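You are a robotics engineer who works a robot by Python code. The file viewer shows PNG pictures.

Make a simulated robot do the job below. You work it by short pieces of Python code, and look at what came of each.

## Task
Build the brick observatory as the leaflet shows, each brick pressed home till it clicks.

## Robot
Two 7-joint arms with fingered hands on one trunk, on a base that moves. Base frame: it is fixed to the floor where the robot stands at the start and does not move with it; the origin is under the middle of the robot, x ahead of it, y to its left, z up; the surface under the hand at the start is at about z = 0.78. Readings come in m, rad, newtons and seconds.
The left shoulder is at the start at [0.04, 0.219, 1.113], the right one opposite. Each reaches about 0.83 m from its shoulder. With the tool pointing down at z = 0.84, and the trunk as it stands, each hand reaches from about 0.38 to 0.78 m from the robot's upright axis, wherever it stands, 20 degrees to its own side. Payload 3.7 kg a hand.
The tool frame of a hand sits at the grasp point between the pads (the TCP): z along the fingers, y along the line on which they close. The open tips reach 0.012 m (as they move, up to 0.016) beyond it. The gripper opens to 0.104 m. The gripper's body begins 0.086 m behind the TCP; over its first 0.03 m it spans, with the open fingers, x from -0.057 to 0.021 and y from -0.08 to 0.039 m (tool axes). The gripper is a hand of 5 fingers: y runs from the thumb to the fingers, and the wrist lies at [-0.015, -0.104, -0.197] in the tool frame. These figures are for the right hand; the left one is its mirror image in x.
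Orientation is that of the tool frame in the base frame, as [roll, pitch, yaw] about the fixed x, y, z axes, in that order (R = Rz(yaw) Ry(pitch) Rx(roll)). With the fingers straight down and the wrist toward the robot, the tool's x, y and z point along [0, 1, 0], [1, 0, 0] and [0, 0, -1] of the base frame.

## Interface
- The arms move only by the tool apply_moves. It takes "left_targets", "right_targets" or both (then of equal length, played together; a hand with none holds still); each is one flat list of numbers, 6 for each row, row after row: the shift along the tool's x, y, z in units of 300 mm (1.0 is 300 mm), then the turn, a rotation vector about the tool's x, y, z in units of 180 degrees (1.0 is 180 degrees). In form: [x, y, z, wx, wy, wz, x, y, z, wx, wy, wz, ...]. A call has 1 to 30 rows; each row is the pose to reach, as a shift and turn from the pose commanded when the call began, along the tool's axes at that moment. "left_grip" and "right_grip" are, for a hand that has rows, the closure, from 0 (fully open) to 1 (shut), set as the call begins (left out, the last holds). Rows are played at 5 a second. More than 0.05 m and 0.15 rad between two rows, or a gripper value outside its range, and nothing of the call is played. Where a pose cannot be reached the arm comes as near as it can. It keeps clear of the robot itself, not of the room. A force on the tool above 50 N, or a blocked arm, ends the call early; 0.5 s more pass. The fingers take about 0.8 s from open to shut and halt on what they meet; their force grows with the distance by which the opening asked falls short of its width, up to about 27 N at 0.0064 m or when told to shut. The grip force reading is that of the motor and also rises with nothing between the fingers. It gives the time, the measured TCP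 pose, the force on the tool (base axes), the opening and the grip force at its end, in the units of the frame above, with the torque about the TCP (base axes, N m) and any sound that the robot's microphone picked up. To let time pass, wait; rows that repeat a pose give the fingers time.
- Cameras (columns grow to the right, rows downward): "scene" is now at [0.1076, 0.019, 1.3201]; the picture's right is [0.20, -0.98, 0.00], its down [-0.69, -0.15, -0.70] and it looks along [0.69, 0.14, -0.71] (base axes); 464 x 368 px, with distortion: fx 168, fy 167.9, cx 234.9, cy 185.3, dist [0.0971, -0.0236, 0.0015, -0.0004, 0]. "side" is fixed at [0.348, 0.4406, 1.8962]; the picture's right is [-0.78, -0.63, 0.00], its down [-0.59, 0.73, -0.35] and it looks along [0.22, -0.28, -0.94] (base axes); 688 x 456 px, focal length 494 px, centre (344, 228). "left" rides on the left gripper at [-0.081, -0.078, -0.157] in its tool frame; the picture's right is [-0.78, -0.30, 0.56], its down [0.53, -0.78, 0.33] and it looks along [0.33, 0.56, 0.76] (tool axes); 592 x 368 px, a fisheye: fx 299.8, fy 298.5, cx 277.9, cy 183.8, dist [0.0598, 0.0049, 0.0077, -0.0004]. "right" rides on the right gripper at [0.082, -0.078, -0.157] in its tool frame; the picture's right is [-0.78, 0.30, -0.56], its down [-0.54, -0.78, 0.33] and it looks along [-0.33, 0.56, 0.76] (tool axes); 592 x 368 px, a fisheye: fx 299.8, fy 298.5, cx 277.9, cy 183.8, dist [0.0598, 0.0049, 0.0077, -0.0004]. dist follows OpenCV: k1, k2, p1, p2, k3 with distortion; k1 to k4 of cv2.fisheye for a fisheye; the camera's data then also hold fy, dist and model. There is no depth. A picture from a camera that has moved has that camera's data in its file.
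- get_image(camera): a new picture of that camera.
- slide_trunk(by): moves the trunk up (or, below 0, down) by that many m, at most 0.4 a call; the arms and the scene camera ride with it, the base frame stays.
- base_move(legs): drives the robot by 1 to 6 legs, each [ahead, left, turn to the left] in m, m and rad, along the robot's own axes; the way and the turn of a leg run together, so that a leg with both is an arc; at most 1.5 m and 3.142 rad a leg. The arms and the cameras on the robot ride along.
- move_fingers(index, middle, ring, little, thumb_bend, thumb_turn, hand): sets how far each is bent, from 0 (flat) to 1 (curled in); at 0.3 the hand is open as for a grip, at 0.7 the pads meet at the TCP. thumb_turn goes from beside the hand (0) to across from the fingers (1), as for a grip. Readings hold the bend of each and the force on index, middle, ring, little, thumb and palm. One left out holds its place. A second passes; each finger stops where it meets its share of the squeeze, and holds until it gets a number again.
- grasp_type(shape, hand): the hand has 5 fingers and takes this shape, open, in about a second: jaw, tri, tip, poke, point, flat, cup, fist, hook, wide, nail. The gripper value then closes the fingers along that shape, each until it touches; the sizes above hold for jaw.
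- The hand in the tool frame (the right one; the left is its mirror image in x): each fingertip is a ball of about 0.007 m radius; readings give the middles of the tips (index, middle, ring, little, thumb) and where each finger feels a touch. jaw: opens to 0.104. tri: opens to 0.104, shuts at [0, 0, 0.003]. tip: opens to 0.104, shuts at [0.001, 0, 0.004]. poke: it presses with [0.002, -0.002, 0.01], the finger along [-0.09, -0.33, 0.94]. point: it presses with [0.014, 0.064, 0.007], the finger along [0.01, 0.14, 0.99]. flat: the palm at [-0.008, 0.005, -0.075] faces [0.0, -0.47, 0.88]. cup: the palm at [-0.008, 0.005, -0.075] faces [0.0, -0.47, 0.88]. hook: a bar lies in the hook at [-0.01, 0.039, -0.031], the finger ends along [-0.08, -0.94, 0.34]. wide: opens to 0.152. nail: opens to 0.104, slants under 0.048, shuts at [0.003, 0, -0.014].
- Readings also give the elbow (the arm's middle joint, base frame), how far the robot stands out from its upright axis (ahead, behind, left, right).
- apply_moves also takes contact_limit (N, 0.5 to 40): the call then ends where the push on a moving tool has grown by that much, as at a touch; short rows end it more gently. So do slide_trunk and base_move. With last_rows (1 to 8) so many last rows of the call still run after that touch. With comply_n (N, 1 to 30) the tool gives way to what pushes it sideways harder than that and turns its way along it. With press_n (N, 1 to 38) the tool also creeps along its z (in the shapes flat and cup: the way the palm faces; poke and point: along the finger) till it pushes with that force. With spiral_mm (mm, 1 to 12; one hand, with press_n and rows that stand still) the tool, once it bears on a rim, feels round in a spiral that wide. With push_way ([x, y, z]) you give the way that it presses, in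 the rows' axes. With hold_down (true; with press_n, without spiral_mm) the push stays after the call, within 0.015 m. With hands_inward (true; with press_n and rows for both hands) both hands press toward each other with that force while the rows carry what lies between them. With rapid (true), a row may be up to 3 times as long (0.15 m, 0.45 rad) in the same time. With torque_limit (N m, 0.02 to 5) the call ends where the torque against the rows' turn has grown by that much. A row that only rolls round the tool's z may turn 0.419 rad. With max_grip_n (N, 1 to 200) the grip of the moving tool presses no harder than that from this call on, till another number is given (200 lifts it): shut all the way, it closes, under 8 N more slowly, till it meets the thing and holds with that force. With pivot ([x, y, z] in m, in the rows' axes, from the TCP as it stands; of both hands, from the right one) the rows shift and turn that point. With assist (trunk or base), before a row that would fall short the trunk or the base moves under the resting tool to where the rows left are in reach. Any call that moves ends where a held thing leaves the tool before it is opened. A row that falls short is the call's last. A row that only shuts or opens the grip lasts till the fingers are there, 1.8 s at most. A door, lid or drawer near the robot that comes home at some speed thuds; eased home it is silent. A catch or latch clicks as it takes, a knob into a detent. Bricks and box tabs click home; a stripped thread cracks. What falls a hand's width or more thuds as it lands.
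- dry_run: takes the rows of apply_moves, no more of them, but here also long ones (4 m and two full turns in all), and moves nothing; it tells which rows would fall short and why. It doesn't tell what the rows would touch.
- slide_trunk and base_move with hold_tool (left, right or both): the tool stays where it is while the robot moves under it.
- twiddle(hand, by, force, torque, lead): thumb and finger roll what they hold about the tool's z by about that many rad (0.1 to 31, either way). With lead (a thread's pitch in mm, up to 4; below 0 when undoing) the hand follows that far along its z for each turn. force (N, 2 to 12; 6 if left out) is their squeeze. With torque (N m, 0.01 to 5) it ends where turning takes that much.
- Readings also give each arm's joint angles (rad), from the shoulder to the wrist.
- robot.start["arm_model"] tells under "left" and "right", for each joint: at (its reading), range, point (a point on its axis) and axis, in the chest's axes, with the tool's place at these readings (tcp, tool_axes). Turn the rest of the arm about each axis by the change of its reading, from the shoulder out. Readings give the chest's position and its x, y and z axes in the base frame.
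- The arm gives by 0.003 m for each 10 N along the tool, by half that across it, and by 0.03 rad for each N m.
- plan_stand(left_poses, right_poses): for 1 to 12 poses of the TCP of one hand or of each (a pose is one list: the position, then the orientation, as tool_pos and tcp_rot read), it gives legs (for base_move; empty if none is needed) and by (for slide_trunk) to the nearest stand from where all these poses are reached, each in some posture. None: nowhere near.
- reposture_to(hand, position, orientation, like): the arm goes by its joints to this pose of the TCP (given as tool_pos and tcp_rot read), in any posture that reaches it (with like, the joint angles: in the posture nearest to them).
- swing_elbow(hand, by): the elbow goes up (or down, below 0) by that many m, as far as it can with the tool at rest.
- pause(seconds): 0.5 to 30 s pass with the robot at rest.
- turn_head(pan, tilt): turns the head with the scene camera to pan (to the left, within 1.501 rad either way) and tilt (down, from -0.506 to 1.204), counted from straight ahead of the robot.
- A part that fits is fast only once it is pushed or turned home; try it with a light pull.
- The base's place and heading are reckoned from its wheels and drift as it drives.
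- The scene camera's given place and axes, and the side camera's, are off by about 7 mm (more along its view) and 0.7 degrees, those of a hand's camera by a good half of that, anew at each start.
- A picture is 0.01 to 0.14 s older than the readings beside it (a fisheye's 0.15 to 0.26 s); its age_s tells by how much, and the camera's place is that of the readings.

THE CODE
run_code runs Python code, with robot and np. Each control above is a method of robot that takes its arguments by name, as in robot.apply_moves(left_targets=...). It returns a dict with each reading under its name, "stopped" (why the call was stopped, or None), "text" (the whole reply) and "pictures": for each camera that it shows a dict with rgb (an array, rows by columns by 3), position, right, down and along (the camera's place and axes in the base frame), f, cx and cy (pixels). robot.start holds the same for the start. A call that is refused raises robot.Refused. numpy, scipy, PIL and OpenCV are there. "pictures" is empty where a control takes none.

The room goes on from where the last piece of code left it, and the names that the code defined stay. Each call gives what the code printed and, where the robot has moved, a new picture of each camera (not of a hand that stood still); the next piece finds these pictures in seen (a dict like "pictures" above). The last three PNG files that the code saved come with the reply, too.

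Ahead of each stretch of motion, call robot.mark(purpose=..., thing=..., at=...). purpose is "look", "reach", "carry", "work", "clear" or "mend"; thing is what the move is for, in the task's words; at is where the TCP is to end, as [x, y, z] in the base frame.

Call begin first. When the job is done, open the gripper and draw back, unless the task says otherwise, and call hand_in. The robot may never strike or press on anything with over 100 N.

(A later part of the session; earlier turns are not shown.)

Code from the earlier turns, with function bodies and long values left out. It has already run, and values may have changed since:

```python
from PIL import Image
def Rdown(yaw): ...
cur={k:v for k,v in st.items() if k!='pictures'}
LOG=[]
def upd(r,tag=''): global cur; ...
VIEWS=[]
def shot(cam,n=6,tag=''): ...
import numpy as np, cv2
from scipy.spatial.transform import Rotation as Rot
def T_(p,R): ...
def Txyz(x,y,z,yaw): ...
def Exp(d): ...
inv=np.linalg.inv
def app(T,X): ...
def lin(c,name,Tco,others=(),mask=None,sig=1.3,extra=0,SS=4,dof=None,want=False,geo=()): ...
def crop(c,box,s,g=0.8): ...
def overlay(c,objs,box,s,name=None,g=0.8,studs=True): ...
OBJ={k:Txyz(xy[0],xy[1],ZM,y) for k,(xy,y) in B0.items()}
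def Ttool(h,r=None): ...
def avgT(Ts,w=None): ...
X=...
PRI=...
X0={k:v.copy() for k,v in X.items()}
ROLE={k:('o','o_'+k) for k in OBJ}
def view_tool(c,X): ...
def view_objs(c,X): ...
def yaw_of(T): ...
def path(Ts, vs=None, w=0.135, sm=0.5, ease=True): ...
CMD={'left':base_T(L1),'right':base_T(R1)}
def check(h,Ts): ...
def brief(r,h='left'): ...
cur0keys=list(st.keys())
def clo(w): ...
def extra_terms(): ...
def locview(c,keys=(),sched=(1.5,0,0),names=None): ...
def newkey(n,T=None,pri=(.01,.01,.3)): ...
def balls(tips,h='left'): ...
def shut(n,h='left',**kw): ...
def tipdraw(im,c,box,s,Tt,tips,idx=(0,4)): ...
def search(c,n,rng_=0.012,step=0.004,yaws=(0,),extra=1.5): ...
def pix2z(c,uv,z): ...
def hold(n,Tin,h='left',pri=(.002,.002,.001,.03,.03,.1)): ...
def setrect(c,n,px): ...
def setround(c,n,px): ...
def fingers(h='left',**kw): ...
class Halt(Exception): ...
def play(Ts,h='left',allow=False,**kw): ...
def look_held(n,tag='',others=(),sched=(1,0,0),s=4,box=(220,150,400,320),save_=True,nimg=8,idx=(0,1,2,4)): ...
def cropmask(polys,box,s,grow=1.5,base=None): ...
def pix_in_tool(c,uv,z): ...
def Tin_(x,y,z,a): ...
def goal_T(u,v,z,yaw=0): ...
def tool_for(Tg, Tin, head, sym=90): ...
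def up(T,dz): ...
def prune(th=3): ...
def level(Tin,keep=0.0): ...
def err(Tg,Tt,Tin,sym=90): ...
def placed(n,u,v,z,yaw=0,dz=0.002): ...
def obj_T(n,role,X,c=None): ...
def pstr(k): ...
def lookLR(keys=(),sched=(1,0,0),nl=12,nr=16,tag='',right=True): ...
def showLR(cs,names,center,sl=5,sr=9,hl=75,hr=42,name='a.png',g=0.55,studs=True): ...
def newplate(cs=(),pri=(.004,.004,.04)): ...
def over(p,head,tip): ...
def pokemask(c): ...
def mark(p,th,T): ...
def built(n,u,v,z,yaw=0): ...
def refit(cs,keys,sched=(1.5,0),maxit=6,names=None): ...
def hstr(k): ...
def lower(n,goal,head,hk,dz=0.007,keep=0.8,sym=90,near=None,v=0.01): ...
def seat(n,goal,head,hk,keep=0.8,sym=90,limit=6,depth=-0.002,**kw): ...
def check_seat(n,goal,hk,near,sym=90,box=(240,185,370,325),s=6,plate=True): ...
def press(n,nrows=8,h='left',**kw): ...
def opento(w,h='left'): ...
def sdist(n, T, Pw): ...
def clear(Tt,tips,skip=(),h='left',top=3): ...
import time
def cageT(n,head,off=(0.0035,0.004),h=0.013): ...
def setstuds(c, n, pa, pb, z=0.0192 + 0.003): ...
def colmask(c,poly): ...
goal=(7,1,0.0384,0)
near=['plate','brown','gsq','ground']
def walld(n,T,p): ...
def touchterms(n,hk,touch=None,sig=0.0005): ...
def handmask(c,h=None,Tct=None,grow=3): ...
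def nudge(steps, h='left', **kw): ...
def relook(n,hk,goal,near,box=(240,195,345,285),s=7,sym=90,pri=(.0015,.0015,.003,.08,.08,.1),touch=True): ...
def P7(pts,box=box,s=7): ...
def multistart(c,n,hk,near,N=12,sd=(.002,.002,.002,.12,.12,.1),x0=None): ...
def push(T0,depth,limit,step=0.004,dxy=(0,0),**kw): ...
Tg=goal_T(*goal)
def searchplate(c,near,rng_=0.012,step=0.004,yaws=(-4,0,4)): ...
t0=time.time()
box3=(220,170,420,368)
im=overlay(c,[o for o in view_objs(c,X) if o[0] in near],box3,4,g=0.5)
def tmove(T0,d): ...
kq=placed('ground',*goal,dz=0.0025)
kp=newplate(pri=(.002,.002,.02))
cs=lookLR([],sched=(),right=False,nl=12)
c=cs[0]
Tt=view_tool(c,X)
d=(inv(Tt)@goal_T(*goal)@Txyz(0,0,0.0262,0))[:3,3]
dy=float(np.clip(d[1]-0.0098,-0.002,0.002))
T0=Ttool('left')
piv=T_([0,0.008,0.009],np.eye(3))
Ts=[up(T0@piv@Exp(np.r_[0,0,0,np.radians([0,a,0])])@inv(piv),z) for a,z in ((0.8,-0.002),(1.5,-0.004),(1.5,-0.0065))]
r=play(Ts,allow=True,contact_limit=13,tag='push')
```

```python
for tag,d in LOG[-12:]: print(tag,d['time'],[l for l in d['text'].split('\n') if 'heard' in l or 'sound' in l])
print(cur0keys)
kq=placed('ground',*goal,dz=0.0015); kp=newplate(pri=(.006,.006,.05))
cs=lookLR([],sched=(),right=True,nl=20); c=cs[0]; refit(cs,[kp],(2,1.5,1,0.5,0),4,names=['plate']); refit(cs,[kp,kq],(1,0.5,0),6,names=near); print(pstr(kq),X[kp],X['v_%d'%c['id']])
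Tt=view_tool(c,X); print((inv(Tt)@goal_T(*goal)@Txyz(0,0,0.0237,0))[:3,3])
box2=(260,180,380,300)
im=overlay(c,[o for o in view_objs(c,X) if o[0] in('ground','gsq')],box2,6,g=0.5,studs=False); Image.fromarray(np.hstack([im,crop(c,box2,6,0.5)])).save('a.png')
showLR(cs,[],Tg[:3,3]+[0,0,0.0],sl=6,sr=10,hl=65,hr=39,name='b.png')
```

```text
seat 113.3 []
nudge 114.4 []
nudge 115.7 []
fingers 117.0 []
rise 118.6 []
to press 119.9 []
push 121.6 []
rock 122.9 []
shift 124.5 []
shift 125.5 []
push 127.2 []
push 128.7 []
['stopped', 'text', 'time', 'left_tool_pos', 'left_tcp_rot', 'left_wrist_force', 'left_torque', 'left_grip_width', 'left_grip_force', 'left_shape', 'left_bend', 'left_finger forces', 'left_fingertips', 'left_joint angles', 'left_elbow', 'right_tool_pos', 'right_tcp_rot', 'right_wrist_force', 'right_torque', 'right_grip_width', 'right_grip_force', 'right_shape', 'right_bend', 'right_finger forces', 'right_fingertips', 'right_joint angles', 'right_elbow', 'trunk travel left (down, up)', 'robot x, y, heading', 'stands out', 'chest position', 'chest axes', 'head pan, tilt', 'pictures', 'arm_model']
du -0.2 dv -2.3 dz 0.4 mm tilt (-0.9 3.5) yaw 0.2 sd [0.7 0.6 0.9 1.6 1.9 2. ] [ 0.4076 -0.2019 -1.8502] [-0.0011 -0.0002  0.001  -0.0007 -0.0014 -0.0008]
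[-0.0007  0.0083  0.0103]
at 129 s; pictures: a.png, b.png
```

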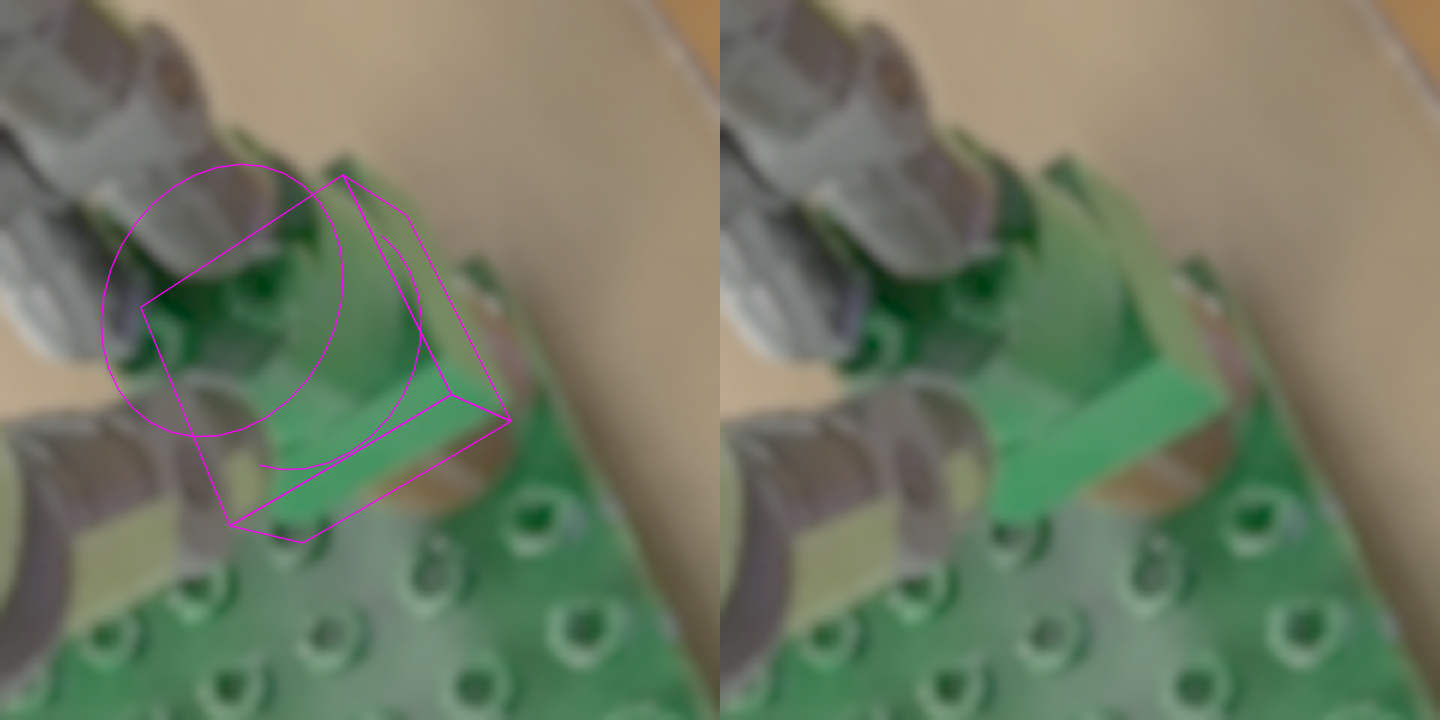

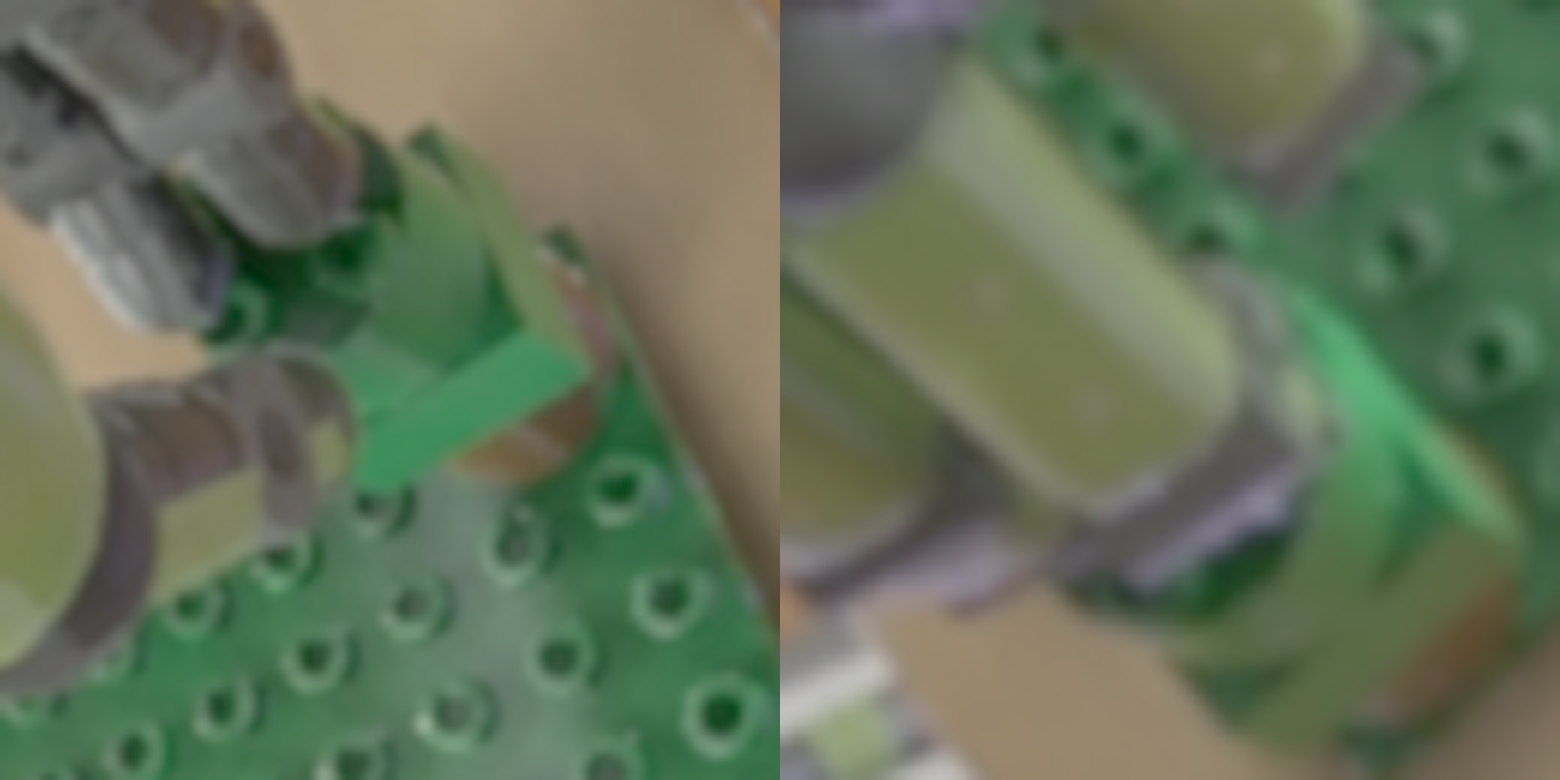

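```python
T0=Ttool('left'); CMD['left']=T0
mark('clear','green round brick',up(T0,0.02))
r=play([up(T0,z) for z in (0.004,0.009,0.015,0.020,0.023)],tag='rise',allow=True)
shot('left',3)
kq=placed('ground',*goal,dz=0.0015); kp=newplate(pri=(.006,.006,.05))
cs=lookLR([],sched=(),right=True,nl=20); c=cs[0]; refit(cs,[kp],(2,1.5,1,0.5,0),4,names=['plate']); refit(cs,[kp,kq],(1,0.5,0),6,names=near); print(pstr(kq),X[kp],X['v_%d'%c['id']])
Tt=view_tool(c,X); print((inv(Tt)@goal_T(*goal)@Txyz(0,0,0.0237,0))[:3,3])
showLR(cs,['ground','gsq','brown'],Tg[:3,3]+[0,0,0.0],sl=6,sr=10,hl=65,hr=39,name='a.png',studs=False)
showLR(cs,[],Tg[:3,3]+[0,0,0.0],sl=6,sr=10,hl=65,hr=39,name='b.png')
```

```text
t 130.1 stop None p [ 0.3543 -0.2257  0.8774] head -108.0 tilt 2.4 F [-0.2, -0.2, 0.2] M [-0.02, 0.0, -0.01] w 0.0038 gf 0.1 ff [0.0, 0.0, 0.1, 0.1, 0.1, 0.0]
   > left joints allow a turn about the tool's z of: [1.745, -1.222]
du 0.0 dv 0.4 dz 1.5 mm tilt (0.9 0.8) yaw -0.4 sd [0.5 0.5 0.5 1.1 1.2 1. ] [ 0.4045 -0.2038 -1.8152] [ 0.      0.0002  0.0009 -0.0007 -0.0003  0.0001]
[-0.0023  0.0143  0.0276]
at 130 s; pictures: scene, left, side, a.png, b.png
```

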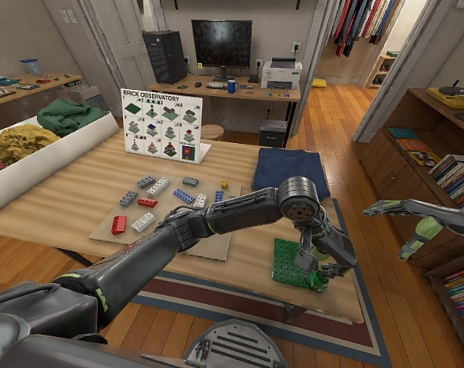

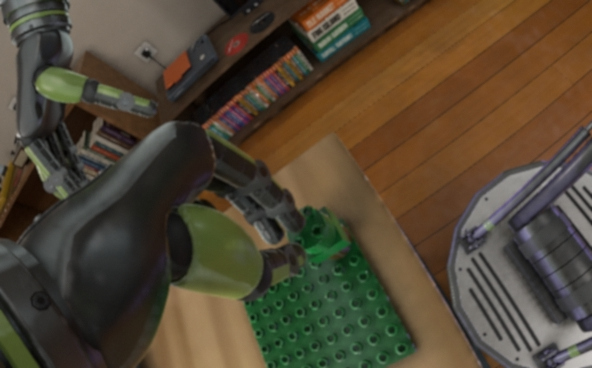

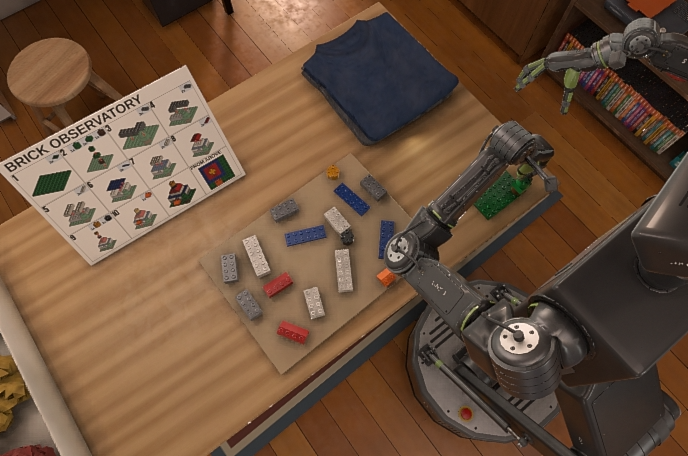

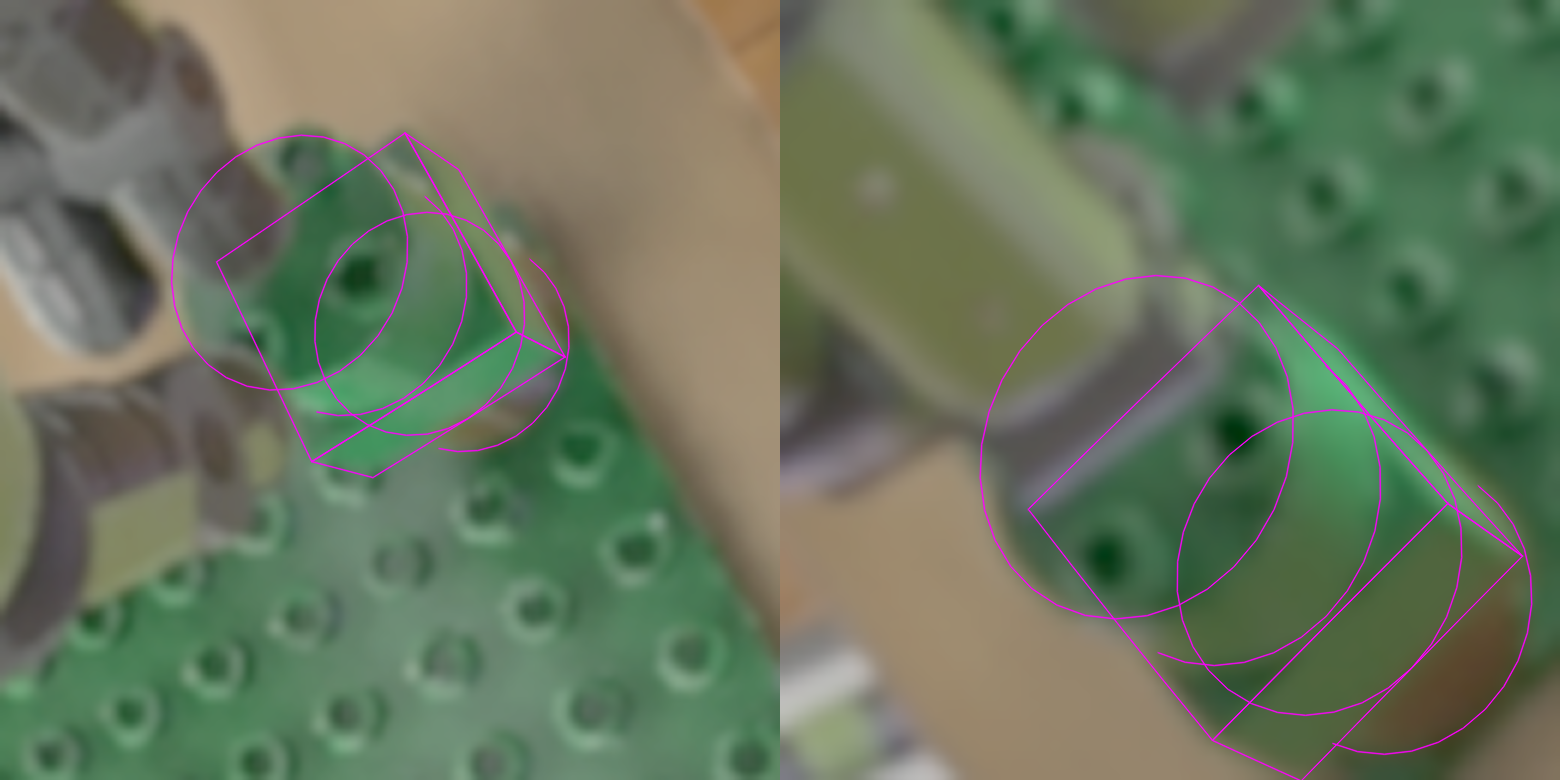

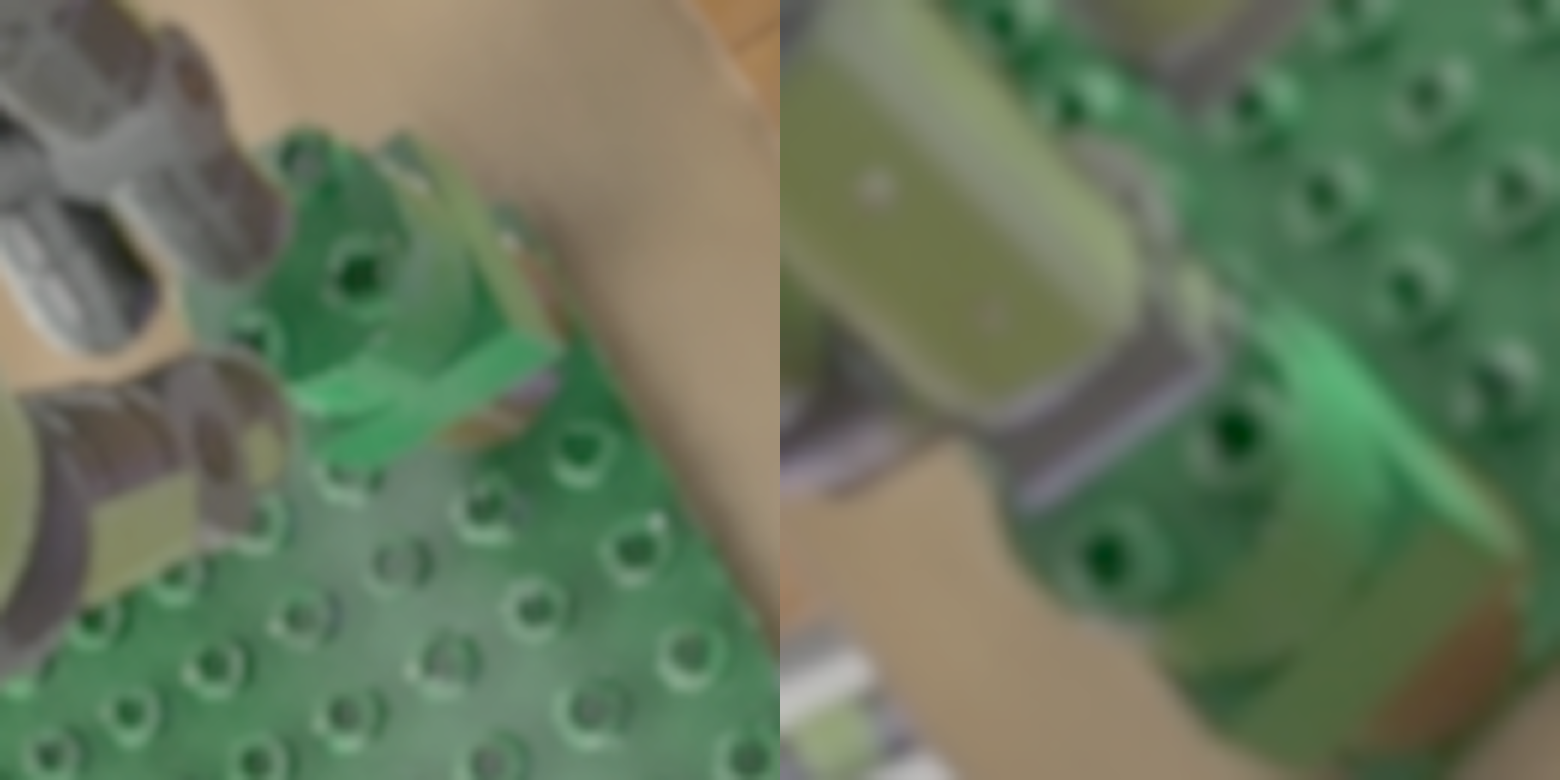

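```python
POKE_TIP=np.array([-0.002,0.001,0.003])
def pokeT(p,head,lean=15):
    # p: where the tip's middle is to be; lean stands the finger upright
    R=Rdown(head)@Rot.from_rotvec(np.radians([-lean,-lean*0.15,0])).as_matrix()
    return T_(np.array(p)-R@POKE_TIP,R)
Tg=goal_T(*goal); hu=yaw_of(OBJ['plate'])
Tp=pokeT(Tg[:3,3]+[0,0,0.0015+0.0237+0.0084+0.004],hu); print(Tp[:3,:3]@np.array([0.09,-0.33,0.94]),Tp[:3,3])
CMD['left']=Tt; P=path([Tt,Tp],[0.01],w=0.09); print(len(P),check('left',P))
mark('work','green round brick',up(Tp,-0.01))
r=upd(robot.grasp_type(shape='poke',hand='left'),'poke'); brief(r)
r=play(P,tag='to press'); print((np.array(r['left_fingertips'])*1e3).round(1).tolist())
shot('left',3)
kp=newplate(pri=(.002,.002,.02))
cs=lookLR([],sched=(),right=True,nl=16); c=cs[0]; c['mask']=pokemask(c); refit(cs,[kp],(1,0.5,0),4,names=near); print(X[kp],X['v_%d'%c['id']])
Tt=view_tool(c,X); tip=app(Tt,np.array(r['left_fingertips'][0])); print('tip in goal',app(inv(goal_T(*goal)),tip)*1e3)
showLR(cs,['ground','gsq'],Tg[:3,3]+[0,0,0.01],sl=6,sr=10,hl=65,hr=39,name='a.png',studs=True)
```

```text
[ 0.0684  0.0603 -0.9961] [ 0.3488 -0.2376  0.8655]
6 every row is in reach
t 131.7 stop None p [ 0.3545 -0.2256  0.8771] head -108.0 tilt 2.4 F [0.3, 0.2, -0.9] M [0.01, -0.02, -0.02] w 0.0001 gf 0.1 ff [0.0, 0.0, 0.1, 0.1, 0.1, 0.0]
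t 133.4 stop None p [ 0.347  -0.2383  0.8674] head -103.8 tilt 15.0 F [-0.9, -0.9, 0.1] M [-0.01, -0.01, 0.02] w 0.0001 gf 0.0 ff [0.1, 0.0, 0.0, 0.0, 0.0, 0.1]
   > left joints allow a turn about the tool's z of: [3.142, -1.222]
[[-2.1, 0.0, 3.7], [9.2, -4.2, -46.9], [25.0, -6.9, -55.3], [37.0, -7.7, -62.0], [-6.0, -3.0, -40.6]]
[ 0.4041 -0.2039 -1.8135] [ 0.0001  0.0013 -0.     -0.0006 -0.      0.    ]
tip in goal [ 0.4273 -1.1925 38.5208]
at 133 s; pictures: scene, left, side, a.png
```

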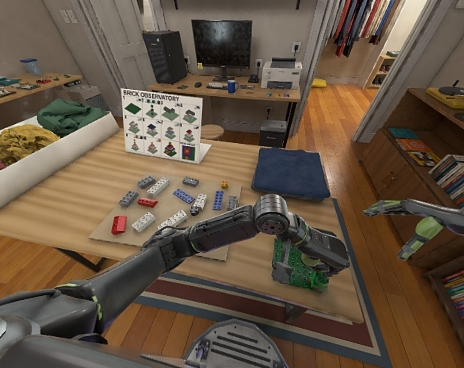

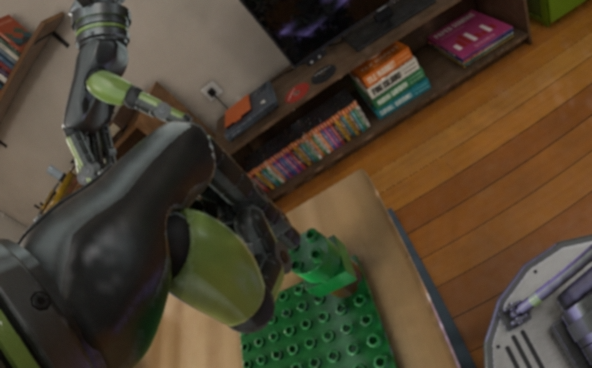

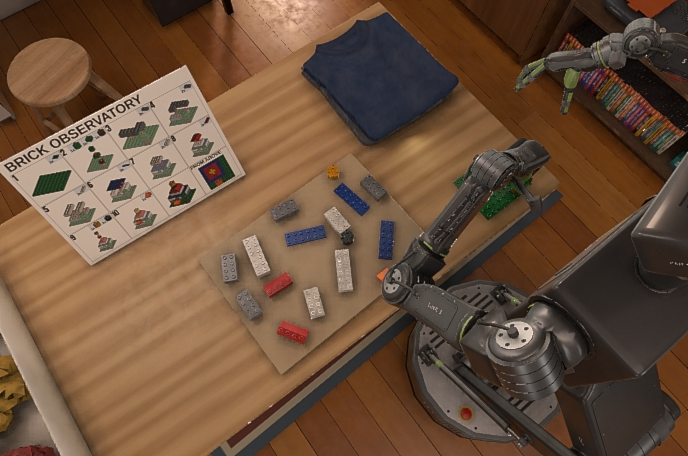

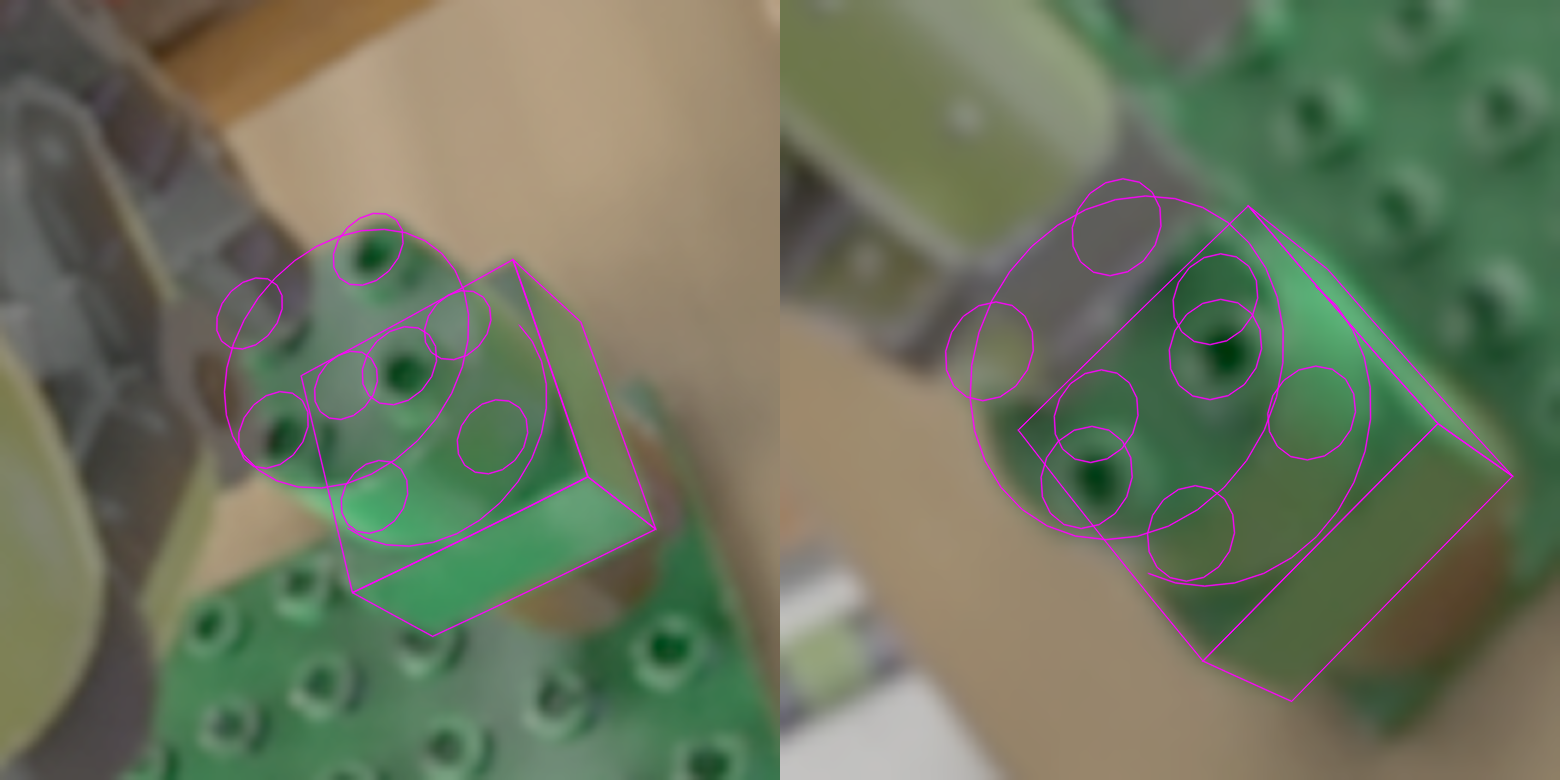

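```python
refit(cs,[kp,kq],(1,0.5,0),4,names=near); print(pstr(kq))
Tt=view_tool(c,X); CMD['left']=Tt
tip=app(Tt,np.array(cur['left_fingertips'][0])); d=goal_T(*goal)[:3,3]-tip; d[2]=0
T1=Tt.copy(); T1[:3,3]+=d
r=play([up(T1,-0.003),up(T1,-0.007),up(T1,-0.0095)],tag='touch',allow=True); print(r.get('left_touch'))
r=press(24,6); print(r.get('left_touch'),r['left_fingertips'][0])
```

```text
du 0.1 dv 0.3 dz 0.1 mm tilt (1.5 0.3) yaw 0.2 sd [0.5 0.4 0.3 0.9 0.9 0.7]
t 134.5 stop None p [ 0.3481 -0.2366  0.8572] head -103.8 tilt 15.5 F [0.4, -0.1, -0.1] M [0.03, 0.0, 0.0] w 0.0001 gf 0.1 ff [0.0, 0.0, 0.0, 0.0, 0.1, 0.1]
   > left joints allow a turn about the tool's z of: [3.142, -1.047]
None
t 136.2 stop None p [ 0.3476 -0.2379  0.8517] head -103.9 tilt 16.8 F [1.3, 2.5, 23.3] M [-0.06, 0.17, 0.01] w 0.0001 gf 0.0 ff [23.6, 0.1, 0.0, 0.1, 0.0, 0.0]
   > left_mean force: [0.68, 1.46, 17.45]
   > left_touch: [[-0.0057, 0.0031, 0.0101], -, -, -, -]
   > right_mean force: [0.15, 0.23, 0.03]
   > left joints allow a turn about the tool's z of: [3.142, -1.047]
[[-0.0057, 0.0031, 0.0101], None, None, None, None] [-0.0018, -0.0012, 0.0036]
at 136 s; pictures: scene, left, side
```

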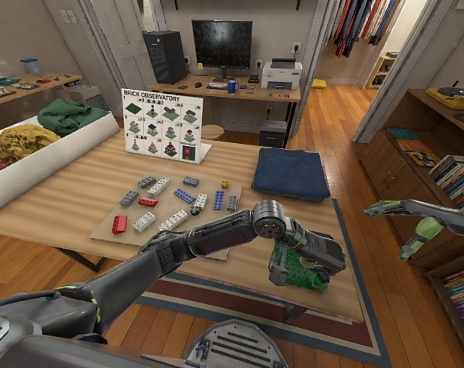

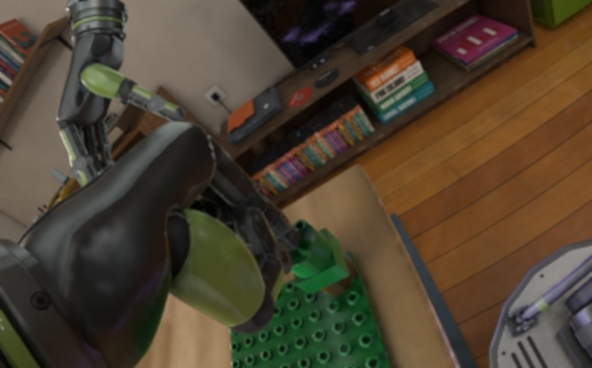

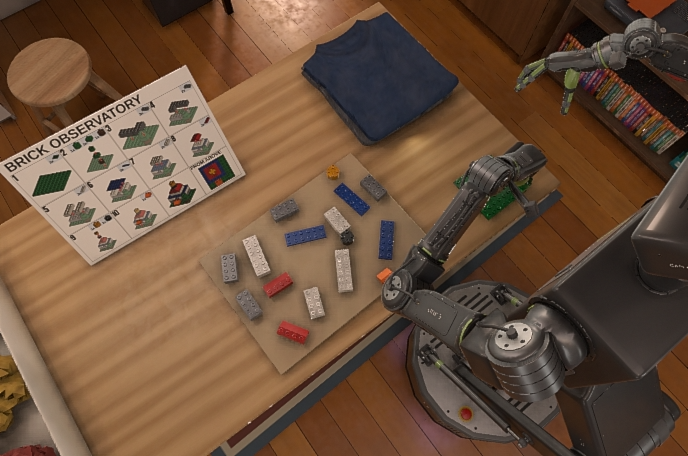

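```python
for v in VIEWS[-40:]:
    if 'heard' in v['r']['text']: print(v['st']['time'],v['r']['text'])
print(VIEWS[-1]['r']['text'])
r=press(33,5); print(r.get('left_touch'),r['left_fingertips'][0])
```

```text
taken
t 137.3 stop None p [ 0.3477 -0.2381  0.8523] head -103.9 tilt 17.1 F [0.7, 3.1, 33.2] M [-0.09, 0.22, -0.04] w 0.0001 gf 0.0 ff [34.1, 0.0, 0.1, 0.0, 0.0, 0.0]
   > left_mean force: [1.53, 2.68, 30.8]
   > left_touch: [[-0.0056, 0.0014, 0.0089], -, -, -, -]
   > right_mean force: [0.23, 0.14, 0.22]
   > left joints allow a turn about the tool's z of: [3.142, -1.047]
[[-0.0056, 0.0014, 0.0089], None, None, None, None] [-0.0029, -0.0023, 0.0013]
at 137 s; pictures: scene, side
```

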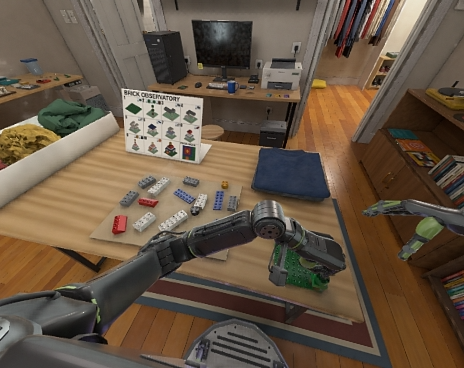

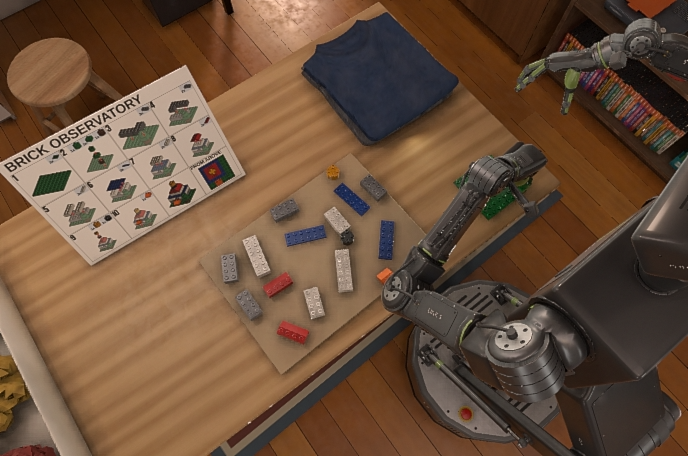

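```python
kq=placed('ground',*goal,dz=0.0005); kp=newplate(pri=(.003,.003,.03))
cs=lookLR([],sched=(),right=True,nl=20,nr=20); c=cs[0]; c['mask']=pokemask(c); PRI['v_%d'%c['id']]=[.001]*3+[.005]*3
refit(cs,[kp],(1.5,1,0.5,0),4,names=['plate']); refit(cs,[kp,kq],(1,0.5,0),6,names=near); print(pstr(kq),X[kp],X['v_%d'%c['id']])
Tt=view_tool(c,X); Gi=inv(goal_T(*goal))
print('tip',app(Gi@Tt,np.array(cur['left_fingertips'][0]))*1e3,'touch',app(Gi@Tt,np.array(cur['left_touch'][0]))*1e3)
showLR(cs,['ground','gsq'],goal_T(*goal)[:3,3]+[0,0,0.0],sl=6,sr=10,hl=65,hr=39,name='a.png',studs=False)
showLR(cs,[],goal_T(*goal)[:3,3]+[0,0,0.0],sl=9,sr=13,hl=43,hr=30,name='b.png')
```

```text
du -0.1 dv 0.4 dz 0.0 mm tilt (0.8 0.1) yaw -1.2 sd [0.6 0.5 0.3 0.9 1.  0.9] [ 0.4044 -0.2034 -1.8144] [ 0.0009  0.0011  0.0009 -0.0003  0.0037  0.0015]
tip [-0.9216 -1.5336 24.466 ] touch [ 4.8264 -4.4492 18.3669]
at 137 s; pictures: a.png, b.png
```

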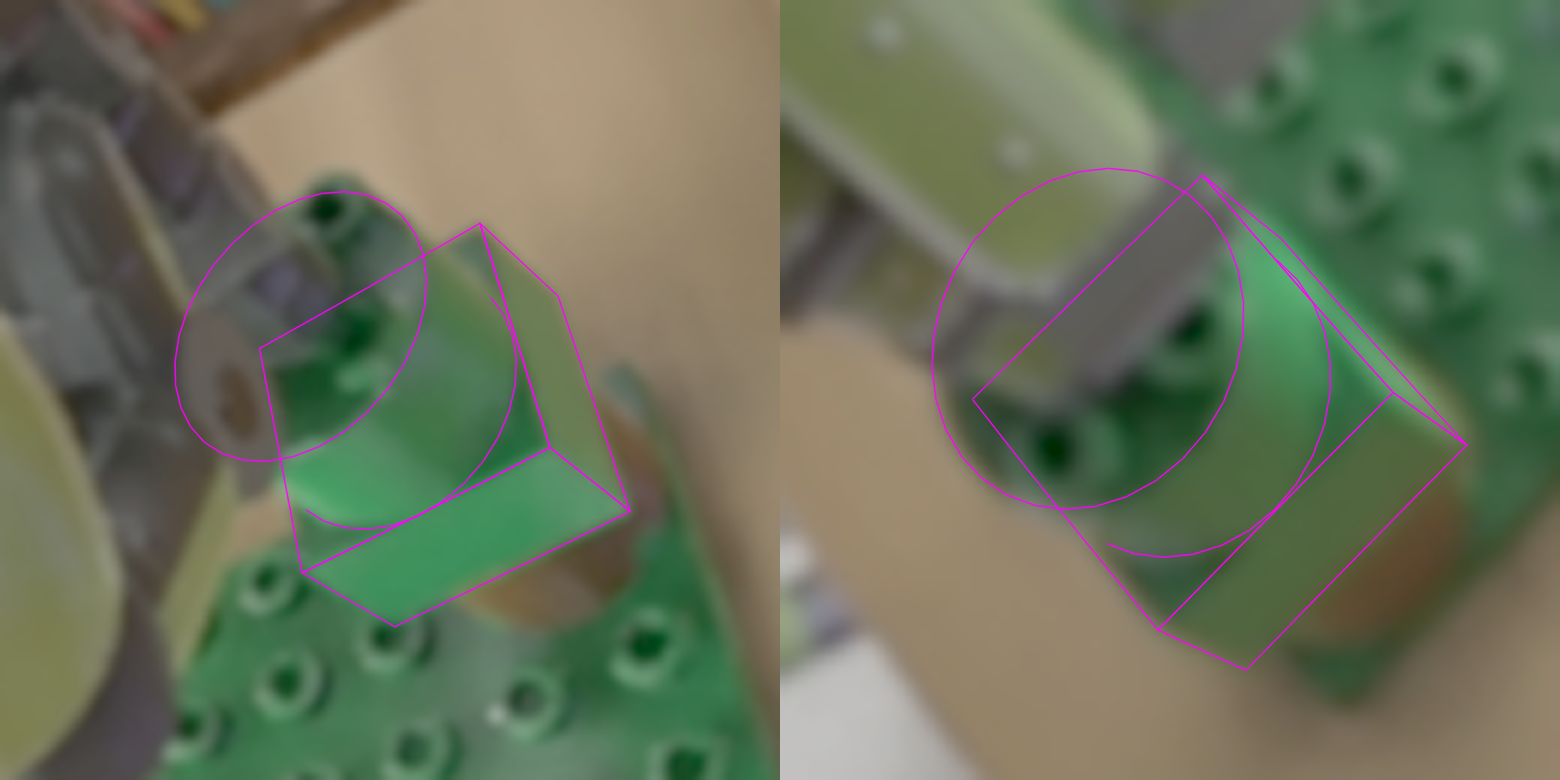

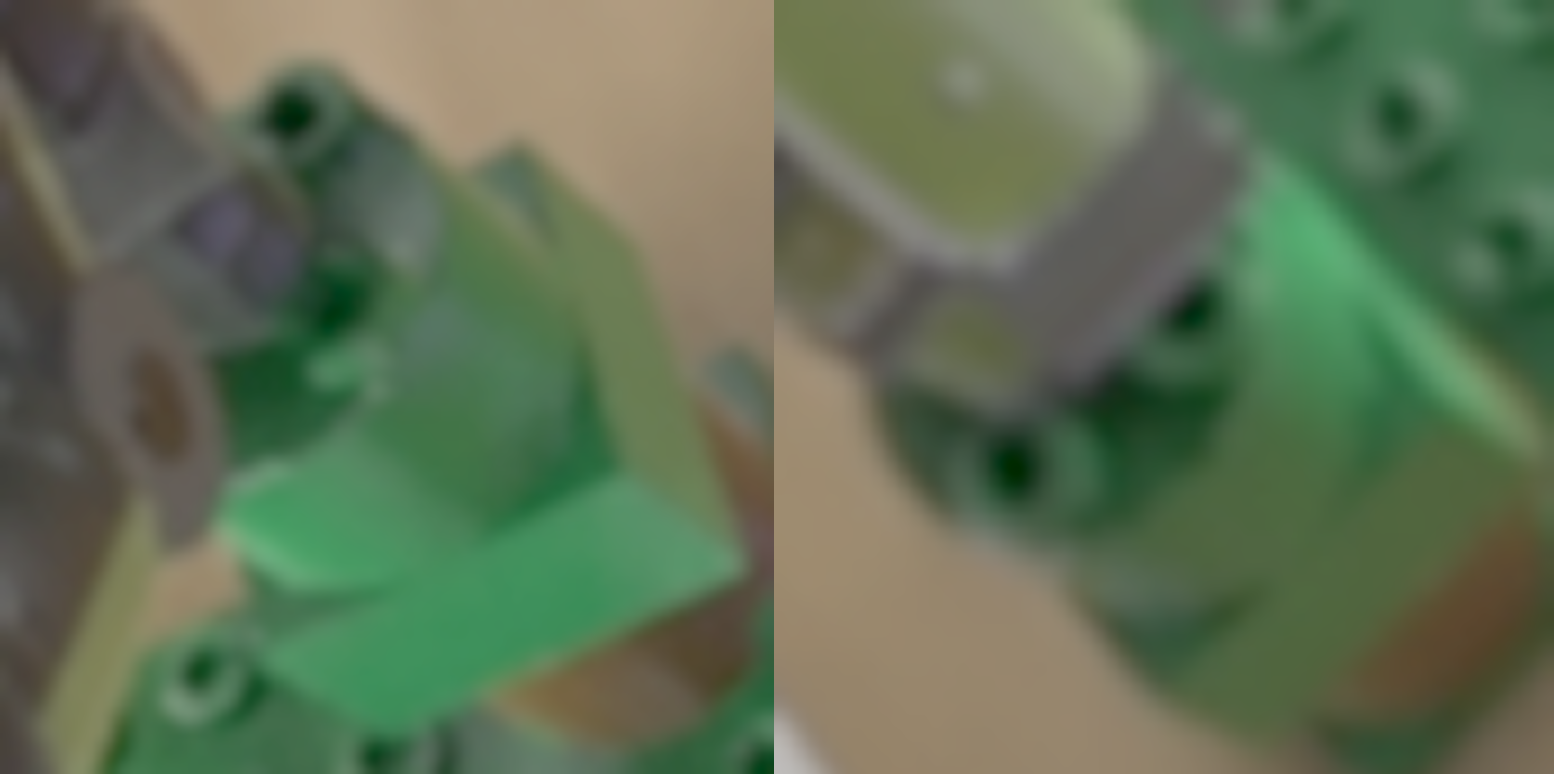

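```python
built('ground',*goal)
Tt=view_tool(c,X); Tg=goal_T(*goal); hu=yaw_of(OBJ['plate'])
Tc=over(Tg[:3,3],hu+10,np.array([0.008,0.005,0.0155]))
Th=up(Tc,0.030); print(Th[:3,3])
CMD['left']=up(Tt,-0.012)
mark('work','green round brick (light pull)',Tc)
P=[up(Tt,-0.006),up(Tt,0.003),up(Tt,0.011)]+path([up(Tt,0.011),up(avgT([Tt,Th]),0.011),Th],[0.012,0.012],w=0.1,ease=False)
r=play(P,tag='rise',allow=True)
r=fingers(index=0.535,middle=0.53,ring=0.69,little=0.96,thumb_bend=0.585,thumb_turn=1.0)
shot('left',3)
kq=placed('ground',*goal,dz=0.0005); kp=newplate(pri=(.003,.003,.03))
cs=lookLR([],sched=(),right=True,nl=16,nr=16); c=cs[0]
refit(cs,[kp],(1.5,1,0.5,0),4,names=['plate']); refit(cs,[kp,kq],(1,0.5,0),6,names=near); print(pstr(kq),X[kp],X['v_%d'%c['id']])
Tt=view_tool(c,X); print((inv(Tt)@goal_T(*goal))[:3,3])
showLR(cs,['ground','gsq'],goal_T(*goal)[:3,3]+[0,0,0.0],sl=6,sr=10,hl=65,hr=39,name='a.png',studs=False)
```

```text
[ 0.3386 -0.2329  0.8708]
t 139.2 stop None p [ 0.3405 -0.2308  0.8623] head -93.8 tilt 2.3 F [0.6, 0.7, 0.3] M [0.03, 0.01, 0.01] w 0.0001 gf 0.0 ff [0.0, 0.0, 0.0, 0.1, 0.0, 0.0]
   > left joints allow a turn about the tool's z of: [1.745, -1.047]
t 140.4 stop None p [ 0.3403 -0.2309  0.8625] head -93.8 tilt 2.2 F [-0.6, -0.5, -0.7] M [-0.01, 0.02, 0.01] w 0.0141 gf 0.1 ff [0.0, 0.1, 0.1, 0.0, 0.0, 0.2]
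   > left_mean force: [-0.1, -0.06, -0.25]
   > right_mean force: [-0.07, 0.09, 0.03]
[[-4.7, 13.7, 5.3], [9.4, 1.1, -31.4], [26.2, -3.7, -41.6], [35.9, -13.2, -60.3], [-5.2, -2.2, -18.5]] [0.62, 0.83, 0.86, 0.96, 0.95, 1.0]
du -0.5 dv 0.3 dz 1.1 mm tilt (0.7 -1.2) yaw 3.9 sd [0.6 0.5 0.5 1.3 1.4 1.4] [ 0.4039 -0.2042 -1.8079] [-0.0002  0.0007 -0.0003 -0.0007  0.0002  0.0003]
[0.0063 0.0082 0.0371]
at 140 s; pictures: scene, left, side, a.png
```

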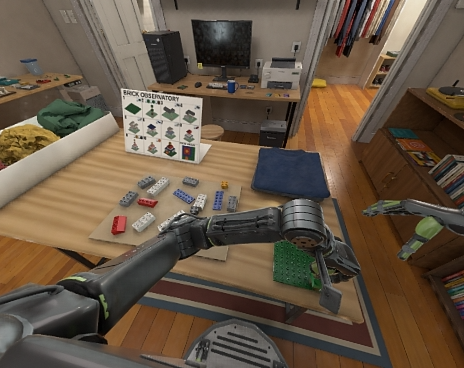

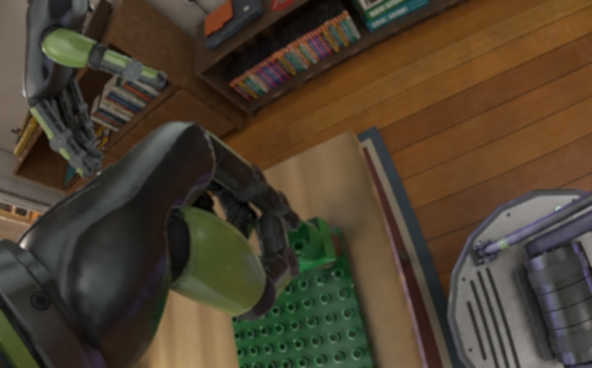

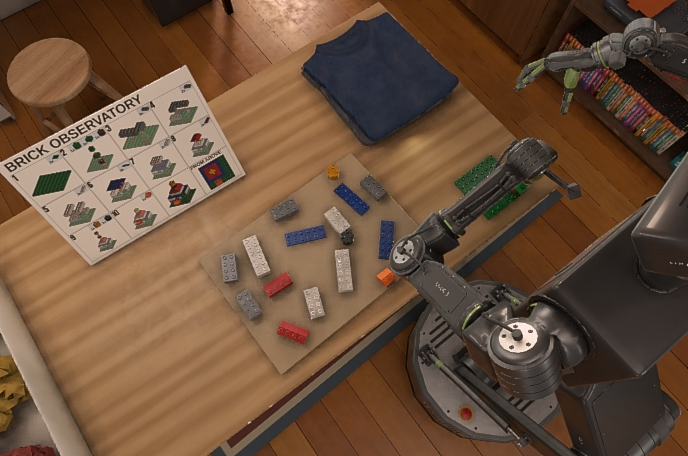

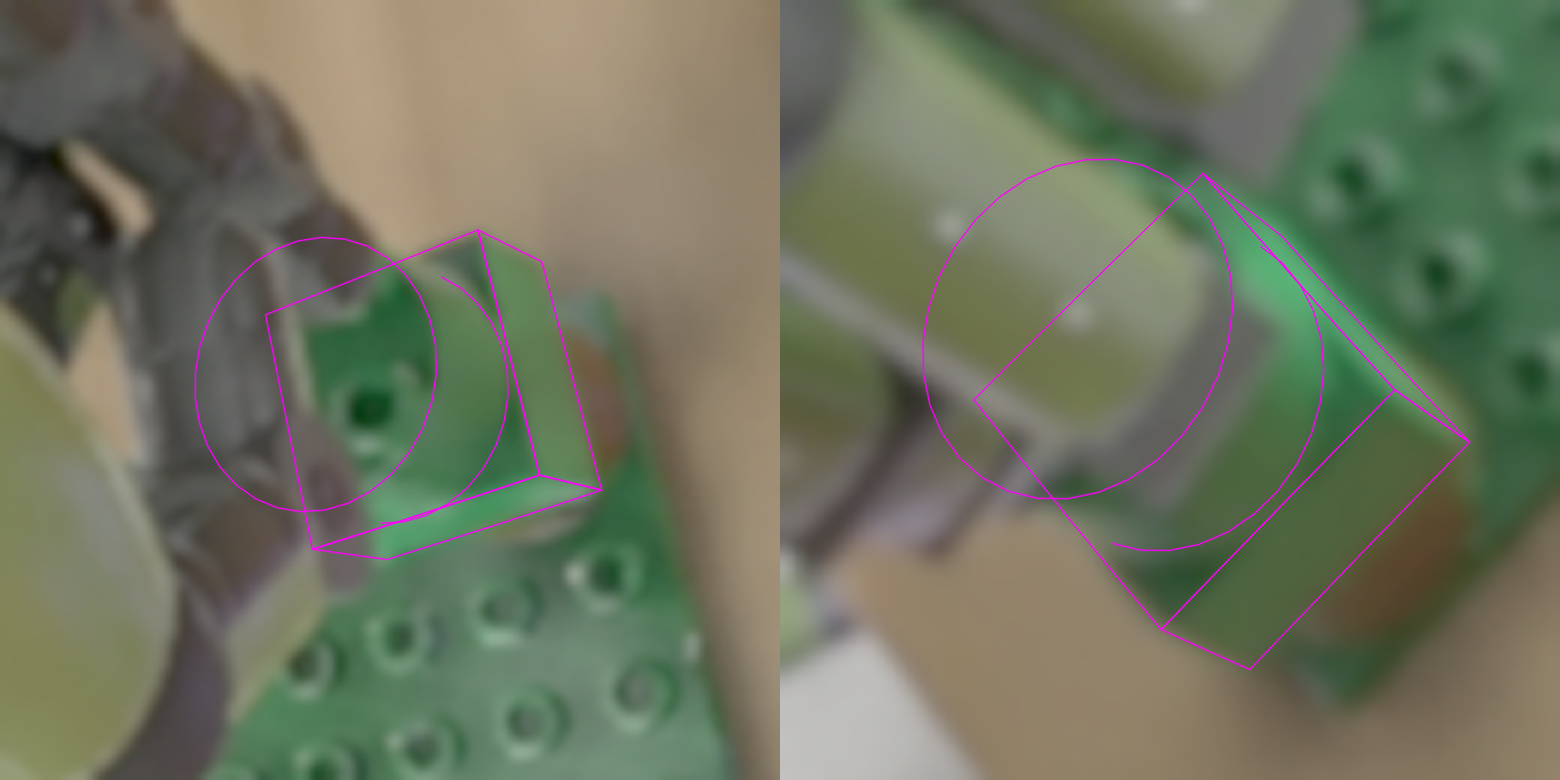

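```python
built('ground',*goal)
CMD['left']=Tt; Tg=goal_T(*goal); Tc=over(Tg[:3,3],hu+10,np.array([0.008,0.005,0.0155])); Th=up(Tc,0.029)
r=play([avgT([Tt,Th],[1-a,a]) for a in (0.5,0.85,1)],max_grip_n=200,tag='rise'); print(r['left_bend'])
r=fingers(index=0.535,middle=0.53,ring=0.69,thumb_bend=0.585)
```

```text
t 141.5 stop None p [ 0.3387 -0.2331  0.871 ] head -93.8 tilt 0.3 F [0.8, 0.4, -0.7] M [-0.04, -0.01, 0.01] w 0.0376 gf 0.0 ff [0.1, 0.0, 0.0, 0.0, 0.1, 0.0]
   > left joints allow a turn about the tool's z of: [1.92, -1.047]
[0.53, 0.71, 0.8, 0.96, 0.58, 1.0]
t 142.8 stop None p [ 0.3388 -0.2331  0.871 ] head -93.8 tilt 0.3 F [-0.8, -0.4, 0.5] M [-0.03, 0.0, 0.0] w 0.038 gf 0.0 ff [0.0, 0.0, 0.0, 0.0, 0.1, 0.1]
   > left_mean force: [-0.1, -0.03, -0.18]
   > right_mean force: [-0.12, 0.04, -0.36]
[[-5.8, 29.3, 3.7], [10.3, 29.6, 3.6], [26.7, 3.8, -4.6], [35.9, -13.2, -60.3], [0.0, -23.6, 3.3]] [0.53, 0.53, 0.73, 0.96, 0.57, 1.0]
at 143 s; pictures: scene, left, side
```

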